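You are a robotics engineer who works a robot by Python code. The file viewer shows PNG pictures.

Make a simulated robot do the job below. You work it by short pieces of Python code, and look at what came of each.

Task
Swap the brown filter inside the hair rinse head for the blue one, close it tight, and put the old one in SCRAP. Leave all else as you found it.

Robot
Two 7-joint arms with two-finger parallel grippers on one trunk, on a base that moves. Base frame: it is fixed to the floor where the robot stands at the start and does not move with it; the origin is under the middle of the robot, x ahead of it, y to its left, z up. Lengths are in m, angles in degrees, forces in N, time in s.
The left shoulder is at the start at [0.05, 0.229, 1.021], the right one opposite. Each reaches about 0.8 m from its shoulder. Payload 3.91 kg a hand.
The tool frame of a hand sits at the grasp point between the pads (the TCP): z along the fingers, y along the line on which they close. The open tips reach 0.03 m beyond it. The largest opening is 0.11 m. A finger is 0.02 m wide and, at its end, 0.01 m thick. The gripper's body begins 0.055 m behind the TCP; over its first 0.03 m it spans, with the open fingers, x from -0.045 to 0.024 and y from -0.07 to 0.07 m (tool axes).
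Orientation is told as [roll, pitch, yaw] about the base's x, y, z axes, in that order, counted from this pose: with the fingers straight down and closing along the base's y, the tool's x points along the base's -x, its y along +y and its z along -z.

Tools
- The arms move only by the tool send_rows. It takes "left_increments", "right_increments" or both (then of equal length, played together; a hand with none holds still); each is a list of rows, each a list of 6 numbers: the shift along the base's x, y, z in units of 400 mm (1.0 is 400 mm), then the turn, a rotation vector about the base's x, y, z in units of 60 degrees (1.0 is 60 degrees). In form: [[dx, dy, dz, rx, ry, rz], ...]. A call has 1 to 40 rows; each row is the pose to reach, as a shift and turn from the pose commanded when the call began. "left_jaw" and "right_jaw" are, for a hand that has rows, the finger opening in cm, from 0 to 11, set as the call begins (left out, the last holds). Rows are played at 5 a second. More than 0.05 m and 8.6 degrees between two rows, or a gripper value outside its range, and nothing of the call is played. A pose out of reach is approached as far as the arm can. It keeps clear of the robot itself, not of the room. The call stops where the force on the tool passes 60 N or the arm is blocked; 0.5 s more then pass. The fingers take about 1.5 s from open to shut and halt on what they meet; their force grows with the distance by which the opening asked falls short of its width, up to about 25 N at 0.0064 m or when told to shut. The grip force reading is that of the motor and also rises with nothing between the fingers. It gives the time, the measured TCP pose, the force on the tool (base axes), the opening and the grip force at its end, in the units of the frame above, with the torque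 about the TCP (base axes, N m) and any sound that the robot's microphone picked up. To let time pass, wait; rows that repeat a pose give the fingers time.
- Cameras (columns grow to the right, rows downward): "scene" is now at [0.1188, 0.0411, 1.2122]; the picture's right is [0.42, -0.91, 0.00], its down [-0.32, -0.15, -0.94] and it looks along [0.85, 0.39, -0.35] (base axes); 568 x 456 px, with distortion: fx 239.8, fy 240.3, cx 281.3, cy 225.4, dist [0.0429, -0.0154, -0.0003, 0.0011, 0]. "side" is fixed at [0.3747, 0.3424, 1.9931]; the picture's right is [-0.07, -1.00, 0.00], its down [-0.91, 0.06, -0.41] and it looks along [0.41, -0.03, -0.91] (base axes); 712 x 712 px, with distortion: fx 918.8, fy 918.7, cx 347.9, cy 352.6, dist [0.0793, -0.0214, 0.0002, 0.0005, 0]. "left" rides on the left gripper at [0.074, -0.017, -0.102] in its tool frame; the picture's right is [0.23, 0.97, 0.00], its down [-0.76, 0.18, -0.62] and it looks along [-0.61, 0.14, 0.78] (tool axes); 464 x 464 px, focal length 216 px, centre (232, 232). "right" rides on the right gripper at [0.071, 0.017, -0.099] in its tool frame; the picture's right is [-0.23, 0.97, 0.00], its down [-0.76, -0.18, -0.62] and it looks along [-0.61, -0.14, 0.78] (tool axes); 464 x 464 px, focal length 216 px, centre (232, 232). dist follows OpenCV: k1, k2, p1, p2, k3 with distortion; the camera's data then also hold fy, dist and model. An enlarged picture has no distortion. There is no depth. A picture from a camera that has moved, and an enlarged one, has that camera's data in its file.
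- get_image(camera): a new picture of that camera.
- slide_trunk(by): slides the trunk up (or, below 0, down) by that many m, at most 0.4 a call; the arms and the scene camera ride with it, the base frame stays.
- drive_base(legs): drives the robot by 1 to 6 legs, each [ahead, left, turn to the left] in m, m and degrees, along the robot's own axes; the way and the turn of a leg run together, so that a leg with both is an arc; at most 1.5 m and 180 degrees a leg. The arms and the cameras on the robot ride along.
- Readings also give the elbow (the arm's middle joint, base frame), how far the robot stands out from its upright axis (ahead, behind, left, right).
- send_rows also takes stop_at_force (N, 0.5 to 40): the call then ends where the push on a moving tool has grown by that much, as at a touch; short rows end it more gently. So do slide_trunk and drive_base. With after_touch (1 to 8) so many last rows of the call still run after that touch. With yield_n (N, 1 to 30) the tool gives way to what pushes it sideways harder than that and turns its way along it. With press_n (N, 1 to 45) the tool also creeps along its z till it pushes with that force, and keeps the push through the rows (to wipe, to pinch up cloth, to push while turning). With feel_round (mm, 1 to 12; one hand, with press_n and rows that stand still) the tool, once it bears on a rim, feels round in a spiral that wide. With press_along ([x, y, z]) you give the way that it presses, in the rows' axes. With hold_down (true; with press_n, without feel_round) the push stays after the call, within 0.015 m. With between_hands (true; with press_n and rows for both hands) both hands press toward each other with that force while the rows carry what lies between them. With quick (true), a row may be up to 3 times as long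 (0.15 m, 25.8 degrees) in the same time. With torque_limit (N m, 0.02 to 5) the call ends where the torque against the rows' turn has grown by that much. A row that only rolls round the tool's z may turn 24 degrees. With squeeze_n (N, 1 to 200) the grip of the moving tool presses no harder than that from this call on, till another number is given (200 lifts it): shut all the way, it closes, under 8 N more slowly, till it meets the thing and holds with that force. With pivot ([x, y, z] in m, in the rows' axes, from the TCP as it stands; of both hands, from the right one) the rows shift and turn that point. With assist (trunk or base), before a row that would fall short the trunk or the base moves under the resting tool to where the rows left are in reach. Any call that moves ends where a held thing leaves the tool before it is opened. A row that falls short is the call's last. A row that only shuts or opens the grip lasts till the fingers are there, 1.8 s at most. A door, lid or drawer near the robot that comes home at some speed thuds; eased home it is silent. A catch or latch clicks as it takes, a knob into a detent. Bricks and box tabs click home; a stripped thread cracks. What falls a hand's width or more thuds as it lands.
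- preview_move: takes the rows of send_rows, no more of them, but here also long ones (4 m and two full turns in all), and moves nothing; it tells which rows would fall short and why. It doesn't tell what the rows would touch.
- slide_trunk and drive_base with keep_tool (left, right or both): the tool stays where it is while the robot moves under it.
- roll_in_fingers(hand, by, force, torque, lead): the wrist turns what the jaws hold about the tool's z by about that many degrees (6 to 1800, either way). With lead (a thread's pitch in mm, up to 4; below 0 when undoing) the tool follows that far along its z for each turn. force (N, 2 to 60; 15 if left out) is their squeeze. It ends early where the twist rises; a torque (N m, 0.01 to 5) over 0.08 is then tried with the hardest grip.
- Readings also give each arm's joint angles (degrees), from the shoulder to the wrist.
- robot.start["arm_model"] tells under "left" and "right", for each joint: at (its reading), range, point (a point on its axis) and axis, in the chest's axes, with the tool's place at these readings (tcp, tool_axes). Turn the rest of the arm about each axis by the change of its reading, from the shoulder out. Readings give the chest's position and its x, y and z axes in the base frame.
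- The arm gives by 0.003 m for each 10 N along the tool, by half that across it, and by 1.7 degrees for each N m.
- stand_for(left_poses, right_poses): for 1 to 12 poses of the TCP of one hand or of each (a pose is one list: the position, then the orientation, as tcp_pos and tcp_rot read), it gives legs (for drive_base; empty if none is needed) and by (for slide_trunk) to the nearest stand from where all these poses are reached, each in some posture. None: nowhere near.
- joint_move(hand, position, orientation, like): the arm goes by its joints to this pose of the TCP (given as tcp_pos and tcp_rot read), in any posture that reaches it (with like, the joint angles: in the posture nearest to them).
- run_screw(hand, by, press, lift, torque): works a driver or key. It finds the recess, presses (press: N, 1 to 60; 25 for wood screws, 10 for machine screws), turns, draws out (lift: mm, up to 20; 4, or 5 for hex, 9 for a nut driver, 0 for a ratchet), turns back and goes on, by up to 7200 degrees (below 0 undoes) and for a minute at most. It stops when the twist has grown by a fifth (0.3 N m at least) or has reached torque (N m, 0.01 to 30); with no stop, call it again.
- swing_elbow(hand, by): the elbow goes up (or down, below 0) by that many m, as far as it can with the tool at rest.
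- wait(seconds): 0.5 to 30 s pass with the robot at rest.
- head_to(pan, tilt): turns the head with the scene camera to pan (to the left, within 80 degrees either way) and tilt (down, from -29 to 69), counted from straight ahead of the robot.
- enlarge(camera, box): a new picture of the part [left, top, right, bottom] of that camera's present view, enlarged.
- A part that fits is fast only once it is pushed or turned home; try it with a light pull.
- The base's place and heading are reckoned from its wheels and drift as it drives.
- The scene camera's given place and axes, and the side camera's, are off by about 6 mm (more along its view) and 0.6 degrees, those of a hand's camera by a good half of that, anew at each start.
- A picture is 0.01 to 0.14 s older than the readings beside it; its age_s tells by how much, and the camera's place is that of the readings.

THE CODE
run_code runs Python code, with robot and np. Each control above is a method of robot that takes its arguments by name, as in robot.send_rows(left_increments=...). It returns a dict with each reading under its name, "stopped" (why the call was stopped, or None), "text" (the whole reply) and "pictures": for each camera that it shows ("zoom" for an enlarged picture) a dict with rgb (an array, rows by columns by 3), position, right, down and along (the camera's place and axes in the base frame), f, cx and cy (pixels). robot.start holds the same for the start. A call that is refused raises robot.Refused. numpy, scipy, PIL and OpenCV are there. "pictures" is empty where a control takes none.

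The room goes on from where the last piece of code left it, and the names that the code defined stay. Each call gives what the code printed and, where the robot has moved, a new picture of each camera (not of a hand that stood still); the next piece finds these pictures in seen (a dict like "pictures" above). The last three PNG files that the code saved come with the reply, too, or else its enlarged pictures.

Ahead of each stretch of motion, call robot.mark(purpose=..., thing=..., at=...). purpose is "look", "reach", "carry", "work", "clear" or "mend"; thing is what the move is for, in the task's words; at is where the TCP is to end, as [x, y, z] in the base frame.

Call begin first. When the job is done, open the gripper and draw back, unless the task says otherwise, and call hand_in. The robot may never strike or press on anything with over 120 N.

Request:
begin()

```text
The code runs in /workdir/runs/start0.
clock: 0.0
left_tcp_pos: [0.285, 0.3045, 1.1383]
left_tcp_rot: [-0.1, 0.0, 0.0]
left_force: [0.7, 0.0, -1.0]
left_moment: [0.02, 0.0, 0.0]
left_finger_gap: 0.1101
left_gripper_force: 0.0
left_joint angles: [3.2, 127.9, 36.4, 107.4, -39.2, 107.7, -142.2]
left_elbow: [0.0537, 0.465, 1.2218]
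right_tcp_pos: [0.4149, -0.0068, 1.1338]
right_tcp_rot: [0.0, 0.0, -0.1]
right_force: [-0.9, 0.8, 0.0]
right_moment: [-0.01, -0.02, -0.01]
right_finger_gap: 0.1098
right_gripper_force: 0.1
right_joint angles: [121.6, 8.2, -77.2, 69.5, -64.2, 115.2, -109.1]
right_elbow: [0.3082, -0.2531, 1.1865]
trunk travel left (down, up): [-0.241, 0.262]
robot x, y, heading: [0.0041, -0.0021, -0.2]
stands out: [0.461, 0.295, 0.541, 0.321]
chest position: [-0.0002, -0.0005, 1.0214]
chest axes: [[1.0, 0.0, 0.0], [0.0, 1.0, 0.0], [0.0, 0.0, 1.0]]
head pan, tilt: [24.6, 20.7]
at 0 s; pictures: scene, right, left, side
```

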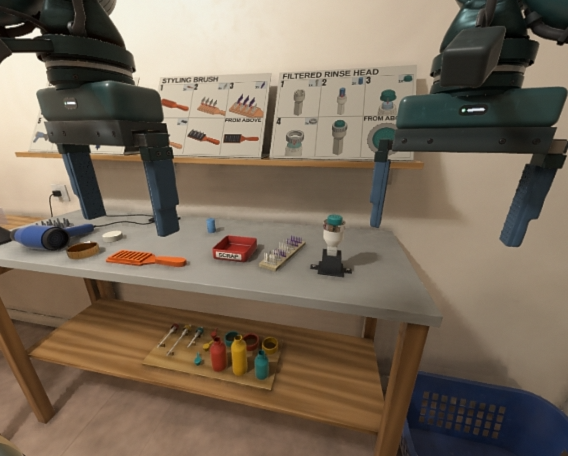

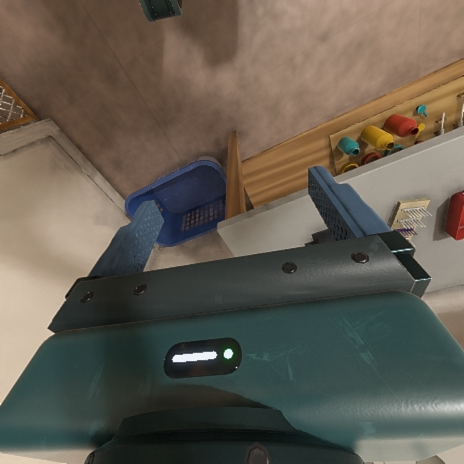

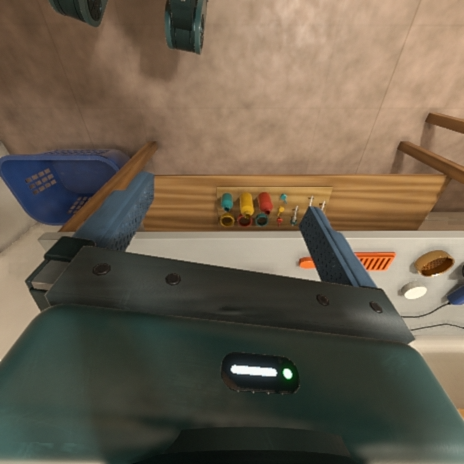

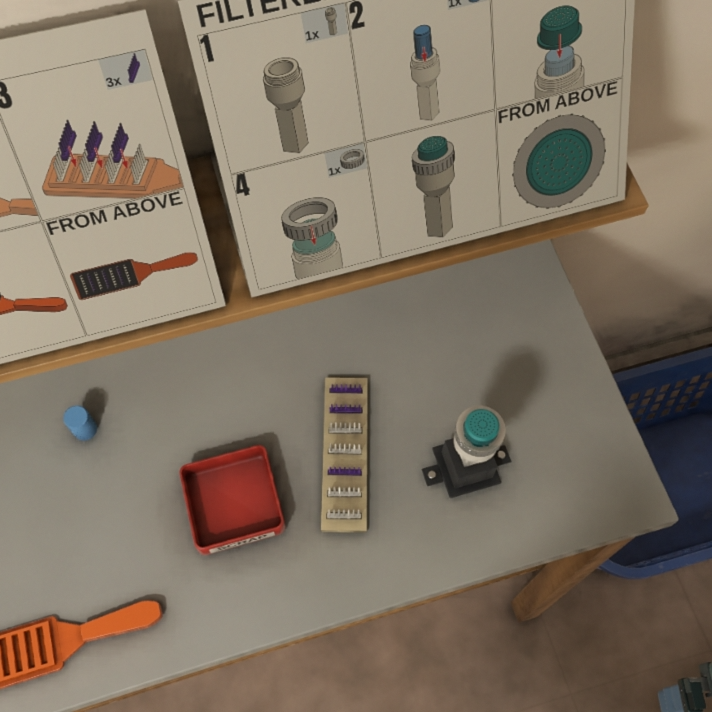

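```python
from PIL import Image
print(robot.start.keys())
print(robot.start['arm_model'])
def zoom(cam,box,name):
    r=robot.enlarge(camera=cam,box=box)
    p=r['pictures']['zoom']
    Image.fromarray(p['rgb']).save(name+'.png')
    return p
z1=zoom('scene',[270,60,425,165],'z1')
z2=zoom('side',[400,380,540,520],'z2')
z3=zoom('scene',[295,205,375,285],'z3')
for k,v in z2.items():
    if k!='rgb': print(k,v)
print(z2['rgb'].shape)
for k,v in robot.start['pictures']['scene'].items():
    if k!='rgb': print(k,v)
```

```text
dict_keys(['stopped', 'text', 'clock', 'left_tcp_pos', 'left_tcp_rot', 'left_force', 'left_moment', 'left_finger_gap', 'left_gripper_force', 'left_joint angles', 'left_elbow', 'right_tcp_pos', 'right_tcp_rot', 'right_force', 'right_moment', 'right_finger_gap', 'right_gripper_force', 'right_joint angles', 'right_elbow', 'trunk travel left (down, up)', 'robot x, y, heading', 'stands out', 'chest position', 'chest axes', 'head pan, tilt', 'pictures', 'arm_model'])
{'left': {'at': [3.15, 127.89, 36.44, 107.44, -39.18, 107.74, -142.18], 'range': [[-66.0, 170.0], [-23.0, 147.0], [-147.0, 147.0], [2.0, 144.0], [-164.0, 164.0], [-115.0, 115.0], [-172.0, 172.0]], 'point': [[0.05, 0.1646, 0.0], [0.05, 0.229, 0.0], [0.0469, 0.3024, 0.057], [0.0551, 0.4664, 0.2003], [0.1313, 0.4231, 0.2444], [0.2847, 0.3039, 0.3066], [0.2847, 0.3039, 0.2516]], 'axis': [[0.0, -1.0, 0.0], [0.9985, 0.0, 0.055], [0.0338, -0.7892, -0.6132], [0.628, 0.494, -0.6013], [-0.7519, 0.5846, -0.3049], [0.6137, 0.7896, 0.0005], [-0.0006, -0.0002, 1.0]], 'slides': [False, False, False, False, False, False, False], 'tcp': [0.2848, 0.3039, 0.1166], 'tool_axes': [[-1.0, 0.0006, -0.0006], [0.0006, 1.0, 0.0002], [0.0006, 0.0002, -1.0]]}, 'right': {'at': [121.57, 8.17, -77.22, 69.53, -64.16, 115.16, -109.13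], 'range': [[-66.0, 170.0], [-23.0, 147.0], [-147.0, 147.0], [2.0, 144.0], [-164.0, 164.0], [-115.0, 115.0], [-172.0, 172.0]], 'point': [[0.05, -0.1646, 0.0], [0.05, -0.229, 0.0], [0.1284, -0.2422, 0.0482], [0.3115, -0.2537, 0.1659], [0.3558, -0.1811, 0.2146], [0.4164, -0.0067, 0.3015], [0.4164, -0.0067, 0.2465]], 'axis': [[0.0, -1.0, 0.0], [0.5236, 0.0, -0.852], [0.8433, -0.142, 0.5183], [-0.5374, -0.2189, 0.8144], [0.297, 0.8547, 0.4257], [-0.9446, 0.3283, 0.0001], [0.0001, 0.0005, -1.0]], 'slides': [False, False, False, False, False, False, False], 'tcp': [0.4164, -0.0066, 0.1115], 'tool_axes': [[-1.0, 0.0005, -0.0001], [0.0005, 1.0, 0.0005], [0.0001, 0.0005, -1.0]]}}
position [0.3747 0.3424 1.9931]
right [-0.0671 -0.9977  0.    ]
down [-0.9085  0.0611 -0.4135]
along [ 0.4125 -0.0278 -0.9105]
f 4686.5
cx -264.5
cy -139.5
age_s 0.082
(712, 712, 3)
position [0.1188 0.0411 1.2122]
right [ 0.417  -0.9089  0.    ]
down [-0.3209 -0.1472 -0.9356]
along [ 0.8504  0.3901 -0.353 ]
f 239.8
cx 281.3
cy 225.4
fy 240.3
dist [ 0.0429 -0.0154 -0.0003  0.0011  0.    ]
model radial
age_s 0.021
at 0 s; pictures: z1.png, z2.png, z3.png
```

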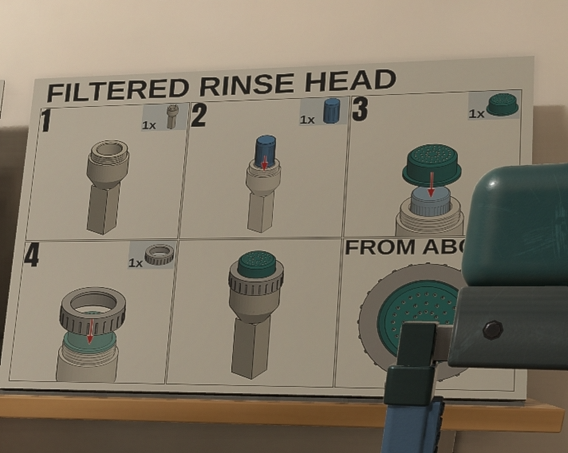

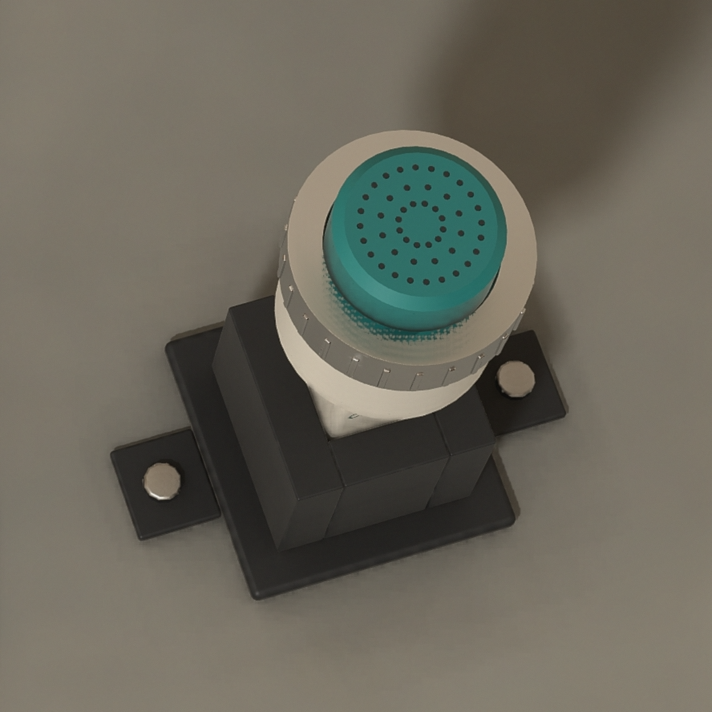

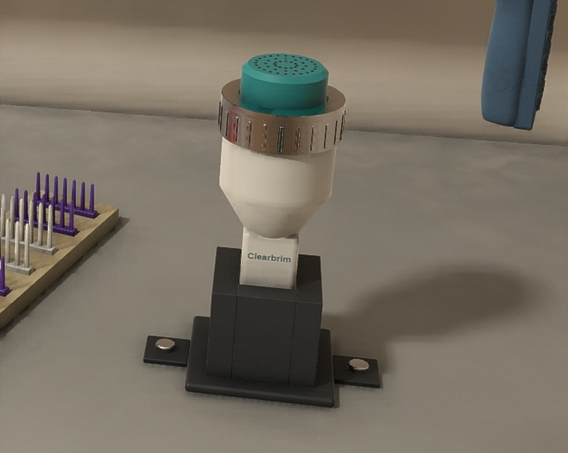

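```python
z4=zoom('side',[230,0,480,250],'z4')
z5=zoom('side',[470,0,640,170],'z5')
z6=zoom('side',[240,120,480,360],'z6')
```

```text
at 0 s; pictures: z4.png, z5.png, z6.png
```

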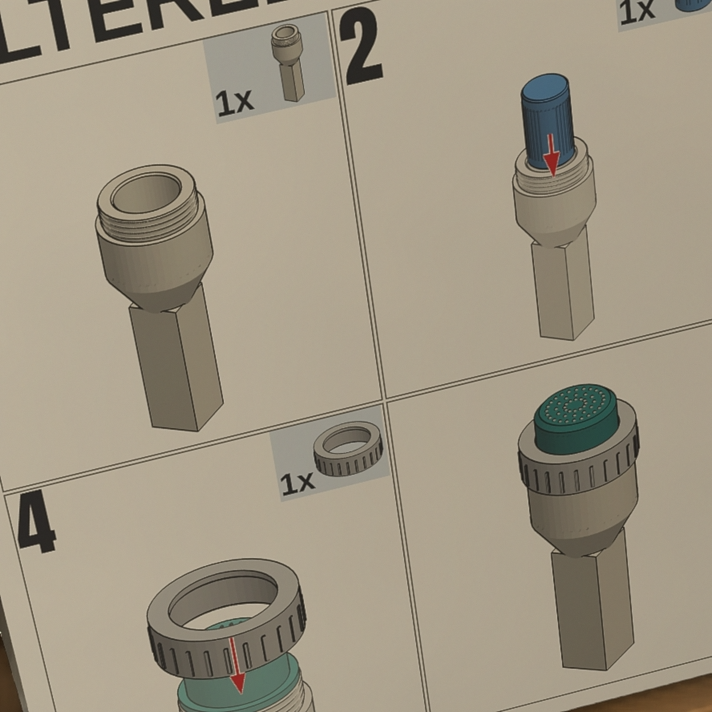

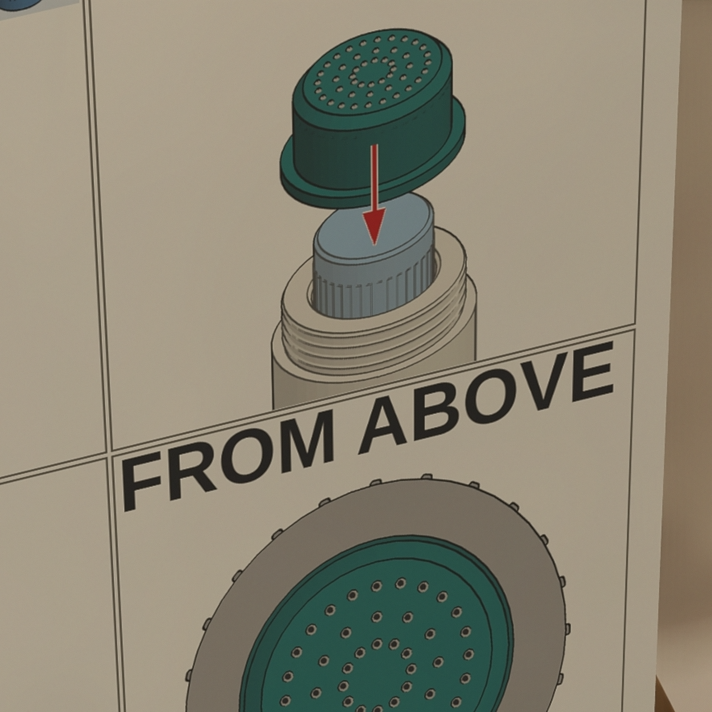

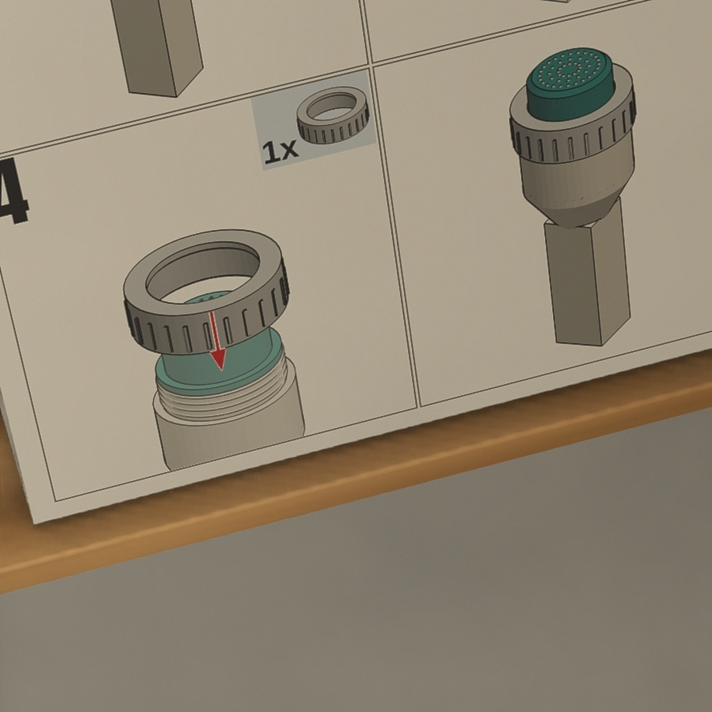

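```python
z7=zoom('side',[20,360,140,480],'z7')
z8=zoom('scene',[180,200,244,251],'z8')
z9=zoom('scene',[195,215,315,311],'z9')
```

```text
at 0 s; pictures: z7.png, z8.png, z9.png
```

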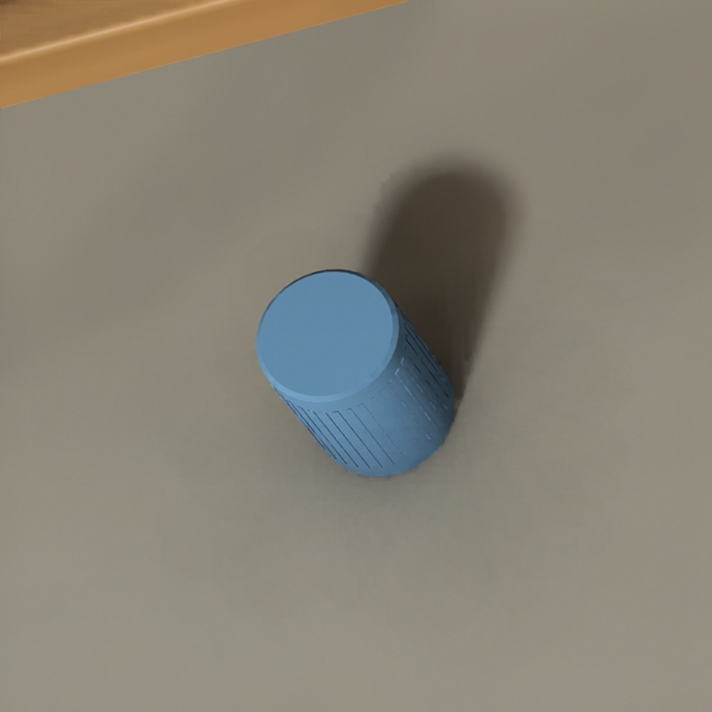

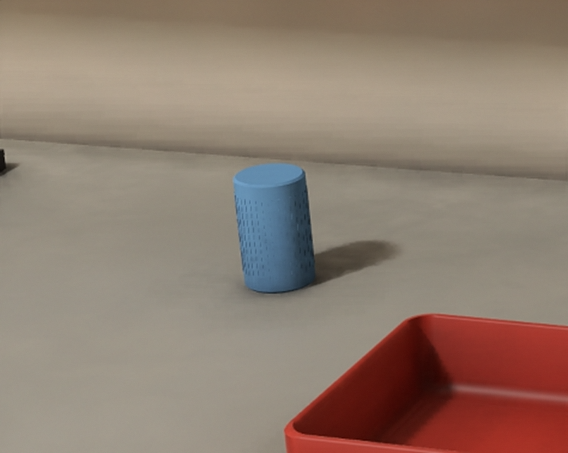

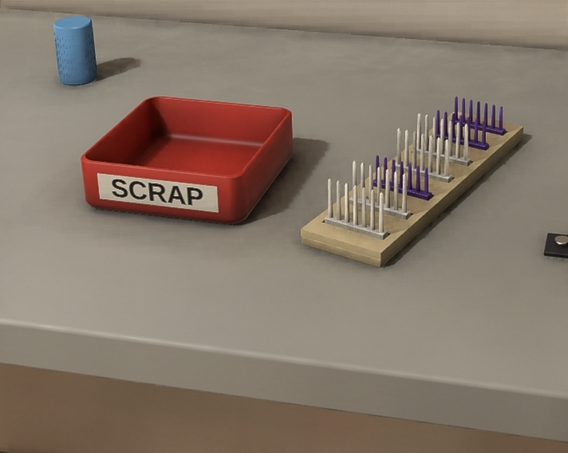

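```python
import cv2
np.set_printoptions(precision=4,suppress=True)
def ray(p,u,v):
    if 'dist' in p and p.get('dist') is not None:
        K=np.array([[p['f'],0,p['cx']],[0,p.get('fy',p['f']),p['cy']],[0,0,1.]])
        x,y=cv2.undistortPoints(np.array([[[u,v]]],float),K,np.array(p['dist'],float))[0,0]
    else:
        x=(u-p['cx'])/p['f']; y=(v-p['cy'])/p.get('fy',p['f'])
    d=x*np.array(p['right'])+y*np.array(p['down'])+np.array(p['along'])
    return np.array(p['position'],float),d/np.linalg.norm(d)
def proj(p,X):
    X=np.atleast_2d(X)-np.array(p['position'])
    R=np.array([p['right'],p['down'],p['along']])
    c=X@R.T
    x=c[:,0]/c[:,2]; y=c[:,1]/c[:,2]
    if p.get('dist') is not None:
        k1,k2,p1,p2,k3=p['dist']; r2=x*x+y*y
        s=1+k1*r2+k2*r2**2+k3*r2**3
        x,y=x*s+2*p1*x*y+p2*(r2+2*x*x), y*s+p1*(r2+2*y*y)+2*p2*x*y
    return np.stack([p['f']*x+p['cx'],p.get('fy',p['f'])*y+p['cy']],1)
def tri(*obs):
    A=np.zeros((3,3));b=np.zeros(3);rs=[]
    for p,u,v in obs:
        o,d=ray(p,u,v); M=np.eye(3)-np.outer(d,d); A+=M; b+=M@o; rs.append((o,M))
    X=np.linalg.solve(A,b)
    return X,[round(float(np.linalg.norm(M@(X-o))),4) for o,M in rs]
def onz(p,u,v,z):
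    o,d=ray(p,u,v); return o+d*(z-o[2])/d[2]
print('cap top',tri((z2,421,224),(z3,285,65)))
print('bolt L',tri((z2,162,481),(z3,165,343)))
print('bolt R',tri((z2,516,378),(z3,359,363)))
print('blue top',tri((z7,328,334),(z8,269,174)))
print('plate corner L',tri((z2,254,594),(z3,186,385)))
print('plate corner R',tri((z2,516,520),(z3,335,400)))
print('block top corner L',tri((z2,298,500),(z3,212,293)))
print('block top corner R',tri((z2,497,442),(z3,323,304)))
S0=robot.start['pictures']['scene'];D0=robot.start['pictures']['side']
print('table corner',tri((D0,677,520),(S0,442,317)))
print('table back corner',tri((D0,552,241),(S0,391,229)))
```

```text
cap top (array([0.7216, 0.1645, 1.0107]), [0.0018, 0.0018])
bolt L (array([0.7118, 0.2112, 0.8579]), [0.0014, 0.0014])
bolt R (array([0.7327, 0.1183, 0.8579]), [0.0019, 0.0019])
blue top (array([0.8026, 0.6558, 0.9051]), [0.0004, 0.0004])
plate corner L (array([0.682 , 0.1911, 0.8552]), [0.0013, 0.0013])
plate corner R (array([0.6963, 0.1229, 0.8564]), [0.002, 0.002])
block top corner L (array([0.6917, 0.1839, 0.9023]), [0.0015, 0.0015])
block top corner R (array([0.703 , 0.1338, 0.9021]), [0.0018, 0.0018])
table corner (array([ 0.6367, -0.0906,  0.8486]), [0.0032, 0.0032])
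table back corner (array([1.0231, 0.0179, 0.8923]), [0.0024, 0.0024])
at 0 s; pictures: none, as the robot has not moved
```

```python
from PIL import ImageDraw
def circ(c,r,n=90):
    t=np.linspace(0,2*np.pi,n); return np.stack([c[0]+r*np.cos(t),c[1]+r*np.sin(t),np.full(n,c[2])],1)
def overlay(p,items,name,scale=1):
    im=Image.fromarray(p['rgb']).convert('RGB')
    if scale!=1: im=im.resize((int(im.width*scale),int(im.height*scale)),Image.LANCZOS)
    d=ImageDraw.Draw(im)
    for pts,col in items:
        uv=(proj(p,pts)+0.5)*scale-0.5
        for u,v in uv: d.point((u,v),fill=col)
        if len(uv)==1: d.ellipse([uv[0,0]-3,uv[0,1]-3,uv[0,0]+3,uv[0,1]+3],outline=col)
    im.save(name+'.png')
# per camera centre
cs=onz(z3,285,65,1.0107); cd=onz(z2,421,224,1.0107); print(cs,cd)
def model(c):
    x,y=c[:2]
    return [(circ([x,y,1.0107],0.018),'yellow'),(circ([x,y,1.0087],0.020),'yellow'),(circ([x,y,0.9957],0.0285),'red'),(circ([x,y,0.9797],0.0285),'red'),(circ([x,y,0.950],0.0265),'blue')]
o,d=ray(z3,285,65); t=np.dot(np.array([0.7216,0.1645,1.0107])-o,d); cs=o+t*d
overlay(z3,model(cs),'o1',2); overlay(z2,model(cd),'o2',1.5)
za=zoom('side',[160,420,320,580],'za')
# shelf
print('shelf corner',tri((D0,647,203),(S0,422,163)))
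for uv in [(647,203),(0,372),(300,294)]:
    for z in (1.12,1.15): print(uv,onz(D0,*uv,z))
for uv in [(677,520),(75,712),(552,241)]: print('table',onz(D0,*uv,0.851))
```

```text
[0.7236 0.1632 1.0107] [0.721  0.1663 1.0107]
shelf corner (array([ 0.9221, -0.0243,  1.1338]), [0.0009, 0.0009])
(647, 203) [ 0.9307 -0.0291  1.12  ]
(647, 203) [ 0.9116 -0.0164  1.15  ]
(0, 372) [0.7724 0.6724 1.12  ]
(0, 372) [0.7588 0.6611 1.15  ]
(300, 294) [0.8427 0.3624 1.12  ]
(300, 294) [0.8266 0.3618 1.15  ]
table [ 0.6359 -0.0863  0.851 ]
table [0.4631 0.649  0.851 ]
table [1.0482 0.0031 0.851 ]
at 0 s; pictures: o1.png, o2.png, za.png
```

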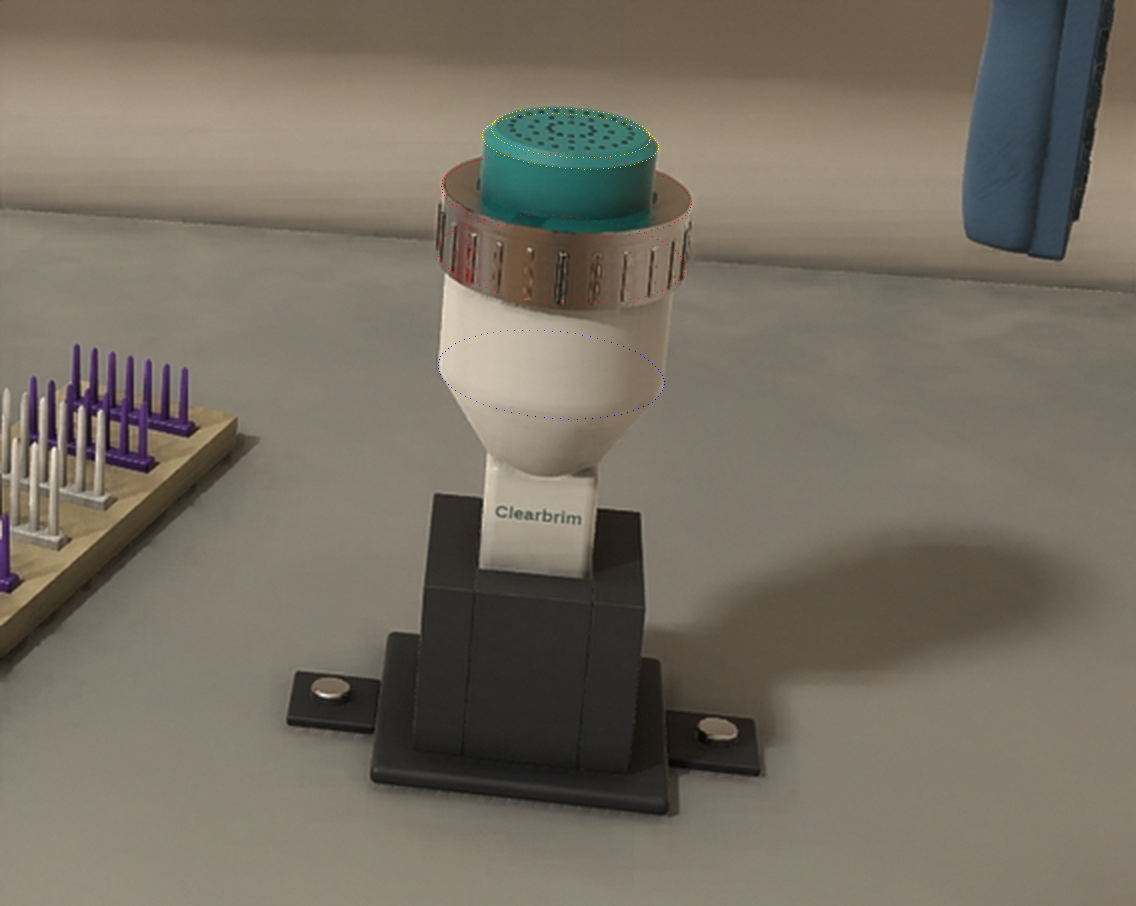

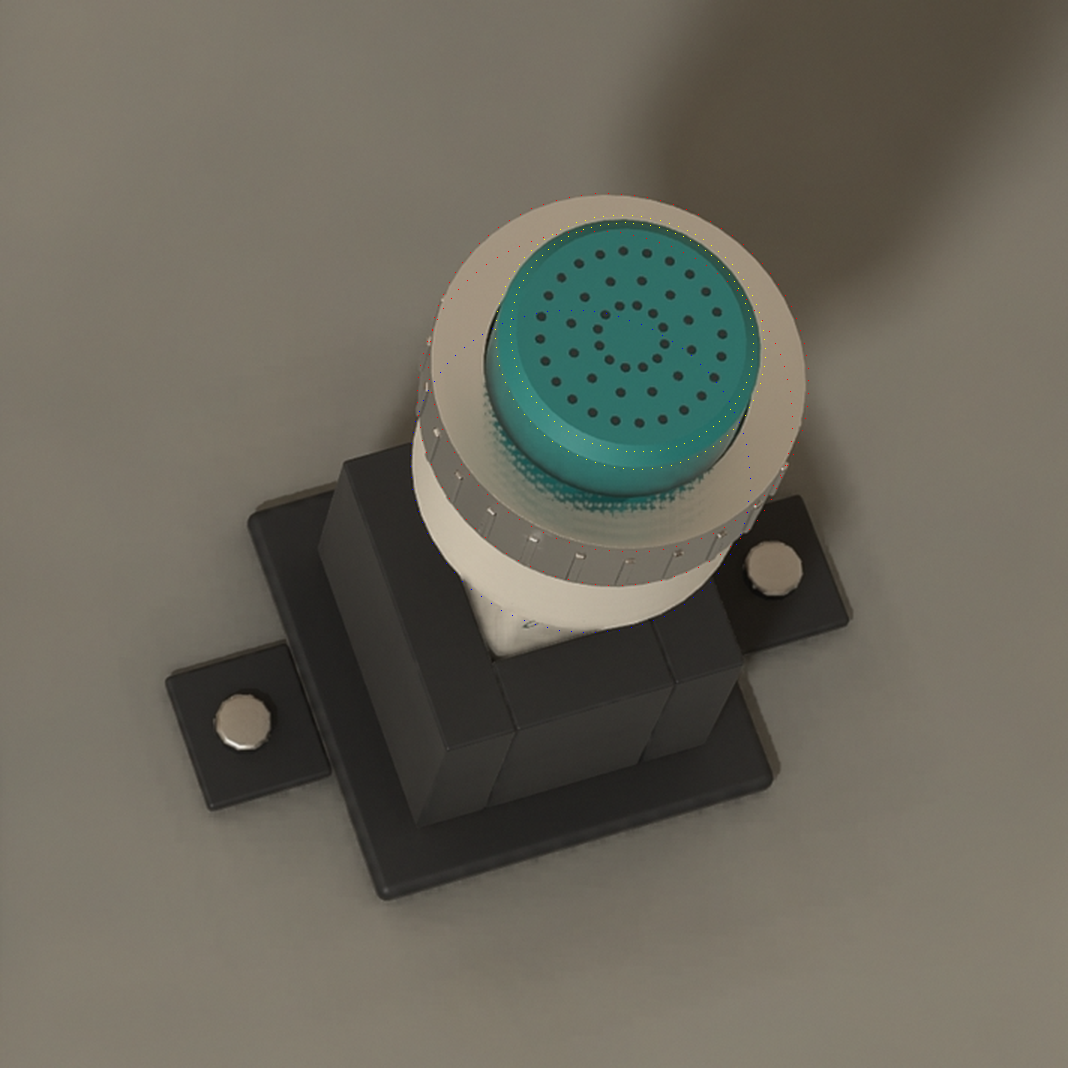

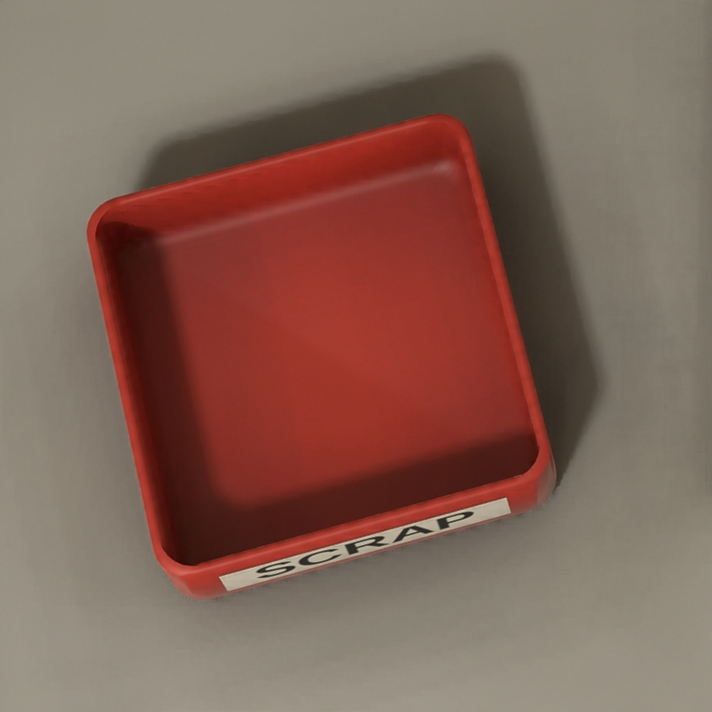

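```python
from scipy.spatial.transform import Rotation as Rot, Slerp
from scipy.optimize import least_squares
AM=robot.start['arm_model']
R0=np.diag([-1.,1,-1])
def rpy2R(rpy): return Rot.from_euler('xyz',rpy,degrees=True).as_matrix()@R0
def R2rpy(R): return Rot.from_matrix(R@R0.T).as_euler('xyz',degrees=True)
def fk(h,q,allp=False):
    m=AM[h]; R=np.eye(3); t=np.zeros(3); pts=[]
    for i in range(7):
        a=np.array(m['axis'][i]); a=a/np.linalg.norm(a); p=np.array(m['point'][i])
        pts.append(R@p+t)
        Ri=Rot.from_rotvec(a*np.radians(q[i]-m['at'][i])).as_matrix()
        t=t+R@(p-Ri@p); R=R@Ri
    P=R@np.array(m['tcp'])+t; T=R@np.array(m['tool_axes']).T
    return (P,T,pts) if allp else (P,T)
def ik(h,P,T,q0,w=0.002):
    rg=np.array(AM[h]['range']); q0=np.clip(q0,rg[:,0]+.5,rg[:,1]-.5)
    def f(q):
        p,R=fk(h,q)
        m=np.minimum(q-rg[:,0],rg[:,1]-q)
        return np.r_[(p-P)*100,Rot.from_matrix(R@T.T).as_rotvec()*20,(q-q0)*w*0.2,np.maximum(0,20-m)*w*2]
    s=least_squares(f,q0,bounds=(rg[:,0],rg[:,1]))
    return s.x,np.linalg.norm(s.fun[:3])/100,np.degrees(np.linalg.norm(s.fun[3:6])/20)
def Rz(a): return Rot.from_euler('z',a,degrees=True).as_matrix()
tc=[tri((za,*a),(z9,*b)) for a,b in [((168,566),(83,158)),((540,474),(238,178)),((462,120),(290,110)),((96,208),(153,98))]]
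print(tc); TRAY=np.mean([t[0] for t in tc],0); print('tray',TRAY)
L0=robot.start['pictures']['left'];Rr0=robot.start['pictures']['right']
print('wheels',onz(L0,185,52,0.08),onz(L0,90,25,0.08),onz(Rr0,160,20,0.08))
print('rack',[onz(D0,*uv,0.86) for uv in [(325,376),(369,376),(367,528),(321,528)]],'brush',onz(D0,163,608,0.86))
print('blue bottom',onz(z7,386,411,0.853),onz(z8,280,279,0.853))
nn=Rz(13.1)[:,0]; tt=Rz(13.1)[:,1]
def evalstand(n,t,hd,zc,poses):
    B=nn*n+tt*t; B[2]=zc; Rb=Rz(hd)
    print('stand',B,hd)
    q={h:np.array(AM[h]['at']) for h in AM}
    for name,h,P,rpy in poses:
        qq,e,er=ik(h,Rb.T@(np.array(P)-B),Rb.T@rpy2R(rpy),q[h]); q[h]=qq
        el=Rb@fk(h,qq,True)[2][3]+B
        print(' ',name,np.round(qq),round(e,4),round(er,1),'elbow',np.round(el,2))
poses=[('ring','right',[0.722,0.165,1.01],[0,0,45]),('ring up','right',[0.722,0.165,1.07],[0,0,45]),('park','right',[0.70,-0.10,1.07],[0,0,45]),
('cap','left',[0.722,0.165,1.025],[0,0,-30]),('capup','left',[0.722,0.165,1.09],[0,0,-30]),('capdown','left',[0.61,0.28,0.885],[0,0,-30]),('tray','left',[0.69,0.47,0.92],[0,0,0]),
('blue','left',[0.803,0.656,0.91],[0,-35,20]),('insert','left',[0.71,0.165,1.07],[0,-35,-30])]
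for st in [(0.26,0.08,13,1.02),(0.26,0.08,13,1.15),(0.25,0.05,13,1.12)]:
    evalstand(*st,poses)
r=robot.stand_for(left_poses=[p[2]+p[3] for p in poses if p[1]=='left'],right_poses=[p[2]+p[3] for p in poses if p[1]=='right']); print(r['text'])
```

```text
[(array([0.6312, 0.5058, 0.8889]), [0.0, 0.0]), (array([0.6511, 0.4035, 0.8867]), [0.0016, 0.0016]), (array([0.752 , 0.4229, 0.8894]), [0.0001, 0.0001]), (array([0.7335, 0.5264, 0.8874]), [0.0004, 0.0004])]
tray [0.692  0.4646 0.8881]
wheels [0.2304 0.0922 0.08  ] [ 0.233  -0.2749  0.08  ] [ 0.1674 -0.2296  0.08  ]
rack [array([0.8558, 0.3407, 0.86  ]), array([0.8518, 0.2819, 0.86  ]), array([0.6475, 0.3002, 0.86  ]), array([0.6514, 0.3573, 0.86  ])] brush [0.5689 0.5505 0.86  ]
blue bottom [0.8044 0.6567 0.853 ] [0.8076 0.6612 0.853 ]
stand [0.2351 0.1368 1.02  ] 13
  ring [ 118.   22.  -99.   81.  -64.   96. -153.] 0.0 0.0 elbow [ 0.61 -0.11  1.16]
  ring up [ 127.   18. -103.   73.  -56.  100. -159.] 0.0 0.0 elbow [ 0.59 -0.1   1.2 ]
  park [ 130.   61.  -97.   97.  -67.  115. -172.] 0.0014 0.5 elbow [ 0.52 -0.3   1.12]
  cap [ -66.  147.   89.  104.  -69.   69. -151.] 0.1114 28.5 elbow [0.44 0.58 1.13]
  capup [ -59.  147.   90.  100.  -63.   71. -153.] 0.1175 30.5 elbow [0.42 0.57 1.16]
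  capdown [ -66.  147.   74.  114.  -73.   74. -146.] 0.0238 6.2 elbow [0.44 0.58 1.12]
  tray [ -57.  145.   56.   85.  -62.   80. -154.] 0.0 0.0 elbow [0.42 0.58 1.15]
  blue [ -60.  141.   40.   67.  -72.   43. -151.] 0.0 0.0 elbow [0.41 0.6  1.13]
  insert [ -62.  147.   90.  109.  -85.   54. -142.] 0.0642 14.2 elbow [0.43 0.57 1.15]
stand [0.2351 0.1368 1.15  ] 13
  ring [  97.   26.  -90.   91.  -84.   92. -147.] 0.0 0.0 elbow [ 0.64 -0.12  1.18]
  ring up [ 106.   25.  -92.   88.  -76.   95. -149.] 0.0 0.0 elbow [ 0.63 -0.12  1.23]
  park [ 116.   70. -101.  110.  -77.  100. -171.] 0.0 0.0 elbow [ 0.51 -0.33  1.2 ]
  cap [ -66.  147.   73.  110.  -74.   54. -150.] 0.1174 26.3 elbow [0.44 0.58 1.25]
  capup [ -66.  147.   81.  107.  -71.   62. -150.] 0.111 27.0 elbow [0.44 0.58 1.26]
  capdown [ -66.  147.   52.  120.  -84.   49. -144.] 0.0536 11.0 elbow [0.44 0.58 1.25]
  tray [ -66.  147.   45.   88.  -66.   61. -152.] 0.0023 0.5 elbow [0.44 0.58 1.25]
  blue [ -66.  147.   22.   71.  -70.   19. -142.] 0.0146 1.4 elbow [0.44 0.59 1.24]
  insert [ -66.  147.   76.  116.  -98.   42. -133.] 0.067 12.1 elbow [0.44 0.58 1.26]
stand [0.2322 0.1054 1.12  ] 13
  ring [ 100.   19.  -89.   84.  -81.   95. -147.] 0.0 0.0 elbow [ 0.64 -0.12  1.17]
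  ring up [ 111.   18.  -95.   79.  -71.   95. -150.] 0.0 0.0 elbow [ 0.62 -0.12  1.23]
  park [ 122.   63. -103.  107.  -72.  101. -168.] 0.0 0.0 elbow [ 0.53 -0.34  1.2 ]
  cap [ -66.  147.   77.  106.  -72.   61. -153.] 0.098 23.7 elbow [0.44 0.54 1.23]
  capup [ -66.  147.   85.  103.  -70.   69. -153.] 0.0959 24.6 elbow [0.44 0.54 1.23]
  capdown [ -66.  147.   55.  116.  -80.   57. -148.] 0.0288 6.6 elbow [0.44 0.55 1.22]
  tray [ -64.  145.   46.   84.  -64.   66. -158.] 0.0 0.0 elbow [0.43 0.56 1.22]
  blue [ -66.  147.   22.   63.  -53.   24. -161.] 0.0072 0.9 elbow [0.44 0.55 1.21]
  insert [ -66.  147.   80.  112.  -93.   49. -138.] 0.045 9.2 elbow [0.44 0.54 1.23]
legs: [[0.3, 0.075, 0.0]]
by: 0.2
at 0 s; pictures: scene, side
```

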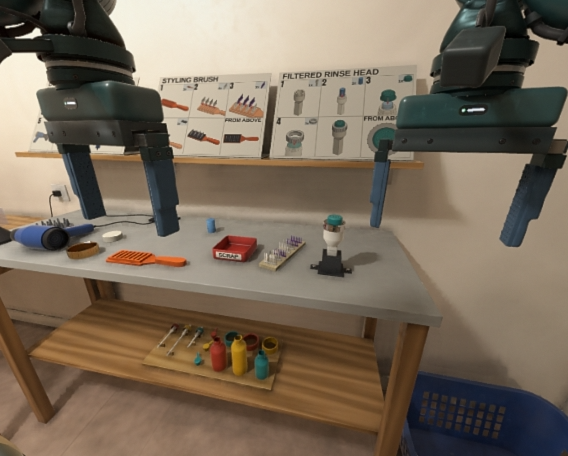

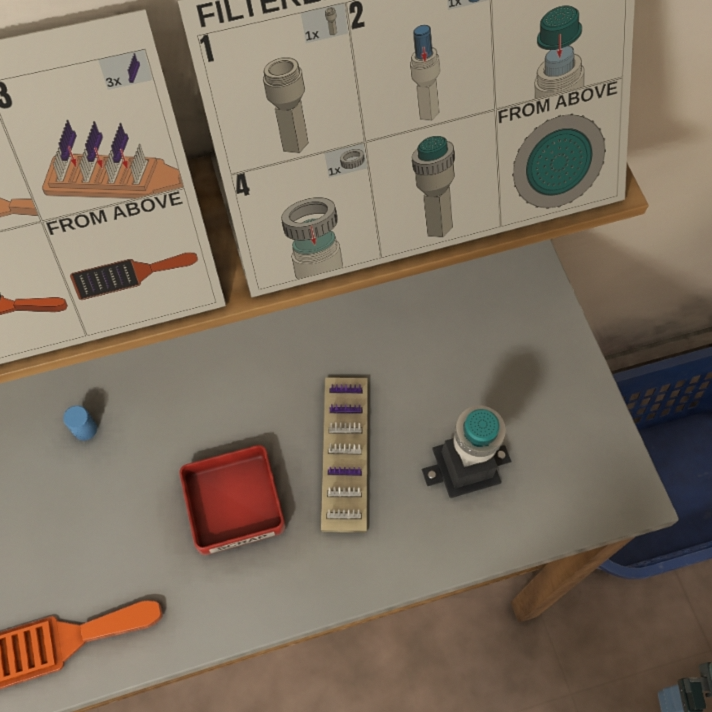

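```python
QN=np.array([105,25,-90,85,-75,95,-120.])
def evalstand(n,t,hd,zc,poses):
    B=nn*n+tt*t; B[2]=zc; Rb=Rz(hd)
    print('stand',B,hd)
    q={h:QN.copy() for h in AM}
    for name,h,P,rpy in poses:
        qq,e,er=ik(h,Rb.T@(np.array(P)-B),Rb.T@rpy2R(rpy),q[h]); q[h]=qq
        el=Rb@fk(h,qq,True)[2][3]+B
        print(' ',name,np.round(qq),round(e,4),round(er,1),'elbow',np.round(el,2))
poses=[('ring','right',[0.722,0.165,1.01],[0,0,0]),('ring up','right',[0.722,0.165,1.07],[0,0,13]),('park','right',[0.70,-0.10,1.07],[0,0,13]),
('cap','left',[0.722,0.165,1.025],[0,0,0]),('capup','left',[0.722,0.165,1.09],[0,0,0]),('capdown','left',[0.61,0.28,0.885],[0,0,0]),('tray','left',[0.69,0.47,0.92],[0,0,13]),
('blue','left',[0.795,0.654,0.915],[0,-40,13]),('insert','left',[0.71,0.165,1.07],[0,-40,-20])]
for st in [(0.26,0.08,13,1.02),(0.26,0.08,13,1.10),(0.25,0.06,13,1.10)]:
    evalstand(*st,poses)
# joint-space way of the left arm from its start posture
q0=np.array(AM['left']['at'])
qt,e,er=ik('left',np.array([0.46,0.0,0.01]),rpy2R([0,0,-13]),QN); print(qt,e)
for s in np.linspace(0,1,9):
    p,R=fk('left',q0+(qt-q0)*s); print(p,R2rpy(R))
```

```text
stand [0.2351 0.1368 1.02  ] 13
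  ring [ 120.   22. -100.   81.  -63.   95. -109.] 0.0 0.0 elbow [ 0.61 -0.11  1.16]
  ring up [ 132.   17. -111.   73.  -50.   96. -130.] 0.0 0.0 elbow [ 0.57 -0.09  1.22]
  park [ 153.   56. -129.   96.  -57.  103. -147.] 0.0 0.0 elbow [ 0.49 -0.29  1.18]
  cap [ 120.   -8. -101.   52.  -58.   97. -134.] 0.0 0.0 elbow [0.51 0.37 1.17]
  capup [ 129.  -15. -112.   37.  -43.  103. -143.] 0.0 0.0 elbow [0.48 0.33 1.2 ]
  capdown [ 129.   18. -124.  108.  -57.   64. -122.] 0.0 0.0 elbow [0.45 0.5  1.2 ]
  tray [ 125.   35. -127.   85.  -60.   79. -142.] 0.0 0.0 elbow [0.41 0.58 1.16]
  blue [ 116.   48. -126.   73.  -86.   43. -154.] 0.0 0.0 elbow [0.38 0.63 1.1 ]
  insert [ 136.   11. -107.   94.  -76.   55. -128.] 0.0 0.0 elbow [0.44 0.46 1.24]
stand [0.2351 0.1368 1.1   ] 13
  ring [ 105.   25.  -93.   88.  -76.   94. -103.] 0.0 0.0 elbow [ 0.63 -0.12  1.17]
  ring up [ 116.   23.  -98.   83.  -67.   95. -120.] 0.0 0.0 elbow [ 0.62 -0.11  1.22]
  park [ 144.   63. -127.  106.  -65.   96. -143.] 0.0 0.0 elbow [ 0.49 -0.31  1.22]
  cap [ 106.   -4.  -91.   62.  -75.   95. -126.] 0.0 0.0 elbow [0.53 0.39 1.18]
  capup [ 117.   -7.  -99.   54.  -61.   96. -132.] 0.0 0.0 elbow [0.51 0.37 1.24]
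  capdown [ 106.   23. -112.  108.  -81.   71. -112.] 0.0 0.0 elbow [0.49 0.54 1.17]
  tray [ 107.   40. -113.   88.  -76.   78. -136.] 0.0 0.0 elbow [0.43 0.6  1.17]
  blue [ 100.   51. -115.   73.  -99.   39. -149.] 0.0 0.0 elbow [0.38 0.64 1.13]
  insert [ 121.   13. -101.  102.  -97.   58. -117.] 0.0 0.0 elbow [0.48 0.48 1.25]
stand [0.2299 0.1151 1.1   ] 13
  ring [ 105.   21.  -93.   84.  -76.   94. -104.] 0.0 0.0 elbow [ 0.63 -0.12  1.17]
  ring up [ 115.   19.  -98.   79.  -67.   95. -121.] 0.0 0.0 elbow [ 0.61 -0.11  1.22]
  park [ 139.   60. -122.  105.  -65.   96. -141.] 0.0 0.0 elbow [ 0.5  -0.32  1.22]
  cap [ 106.   -2.  -92.   63.  -75.   95. -128.] 0.0 0.0 elbow [0.52 0.39 1.18]
  capup [ 118.   -5. -100.   56.  -61.   96. -134.] 0.0 0.0 elbow [0.5  0.37 1.24]
  capdown [ 106.   26. -114.  108.  -81.   70. -115.] 0.0 0.0 elbow [0.47 0.53 1.17]
  tray [ 107.   40. -114.   85.  -76.   79. -140.] 0.0 0.0 elbow [0.42 0.59 1.16]
  blue [ 101.   49. -118.   68.  -91.   37. -156.] 0.0 0.0 elbow [0.38 0.62 1.13]
  insert [ 123.   16. -105.  103.  -95.   55. -119.] 0.0 0.0 elbow [0.46 0.47 1.26]
[ 121.7782    9.3854  -98.7138   74.302   -59.0295   95.6442 -128.9594] 2.368931014424535e-07
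[0.2848 0.3039 0.1166] [ 0.0115 -0.0344 -0.0344]
[0.2913 0.372  0.1011] [-17.7252  -2.3732  11.7306]
[0.3154 0.4035 0.0615] [-33.8823   0.9639  16.2884]
[0.3607 0.3864 0.0213] [-45.6165   5.8532  13.1683]
[ 0.4121  0.3226 -0.0005] [-51.176    9.336    4.9235]
[ 0.4487  0.2282 -0.0017] [-49.0397  10.7765  -4.4703]
[0.4607 0.1281 0.005 ] [-38.7458  10.4967 -11.3884]
[0.4578 0.0469 0.0074] [-21.5105   7.6549 -13.9253]
[0.46 0.   0.01] [ -0.0001  -0.0001 -13.    ]
at 0 s; pictures: none, as the robot has not moved
```

```python
fs1=zoom('scene',[350,120,568,295],'fs1')
fs2=zoom('scene',[50,130,200,250],'fs2')
fr1=zoom('right',[90,100,390,400],'fr1')
fl1=robot.enlarge(camera='left',box=[80,100,380,400])['pictures']['zoom']
```

```text
at 0 s; pictures: fs1.png, fs2.png, fr1.png
```

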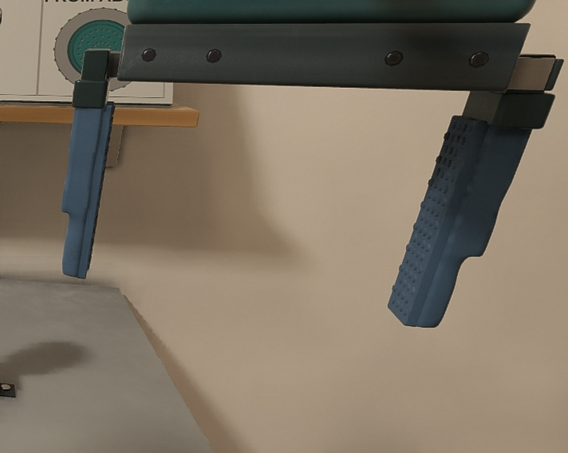

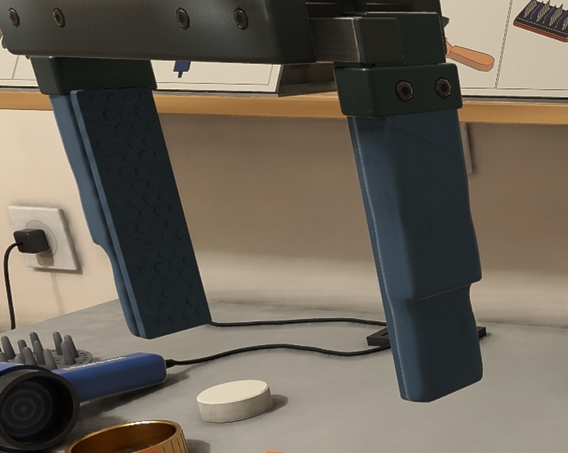

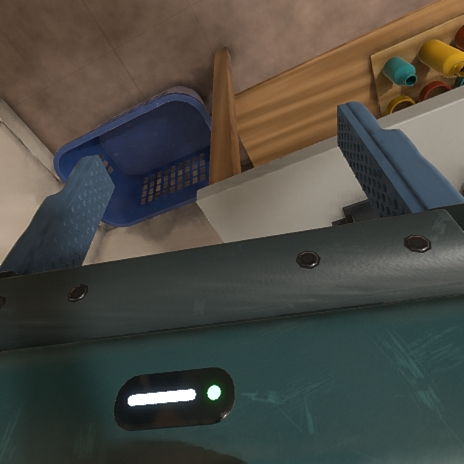

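```python
def pose(r,h): return np.array(r[h+'_tcp_pos']),rpy2R(r[h+'_tcp_rot'])
def seg(a,b,n=40): return np.linspace(a,b,n)
def fingers(r,h,tip=0.03,w=0.01):
    P,R=pose(r,h); g=r[h+'_finger_gap']/2; it=[]
    for s in (-1,1):
        c=[np.array([x,s*g,z]) for x,z in [(-w,-0.04),(-w,tip),(w,tip),(w,-0.04)]]
        pts=np.vstack([seg(c[i],c[i+1]) for i in range(3)])
        it.append((P+pts@R.T,'yellow'))
    return it
st=robot.start
overlay(fs1,fingers(st,'right'),'o1',2); overlay(fs2,fingers(st,'left'),'o2',2); overlay(fr1,fingers(st,'right'),'o3',2)
```

```text
at 0 s; pictures: o1.png, o2.png, o3.png
```

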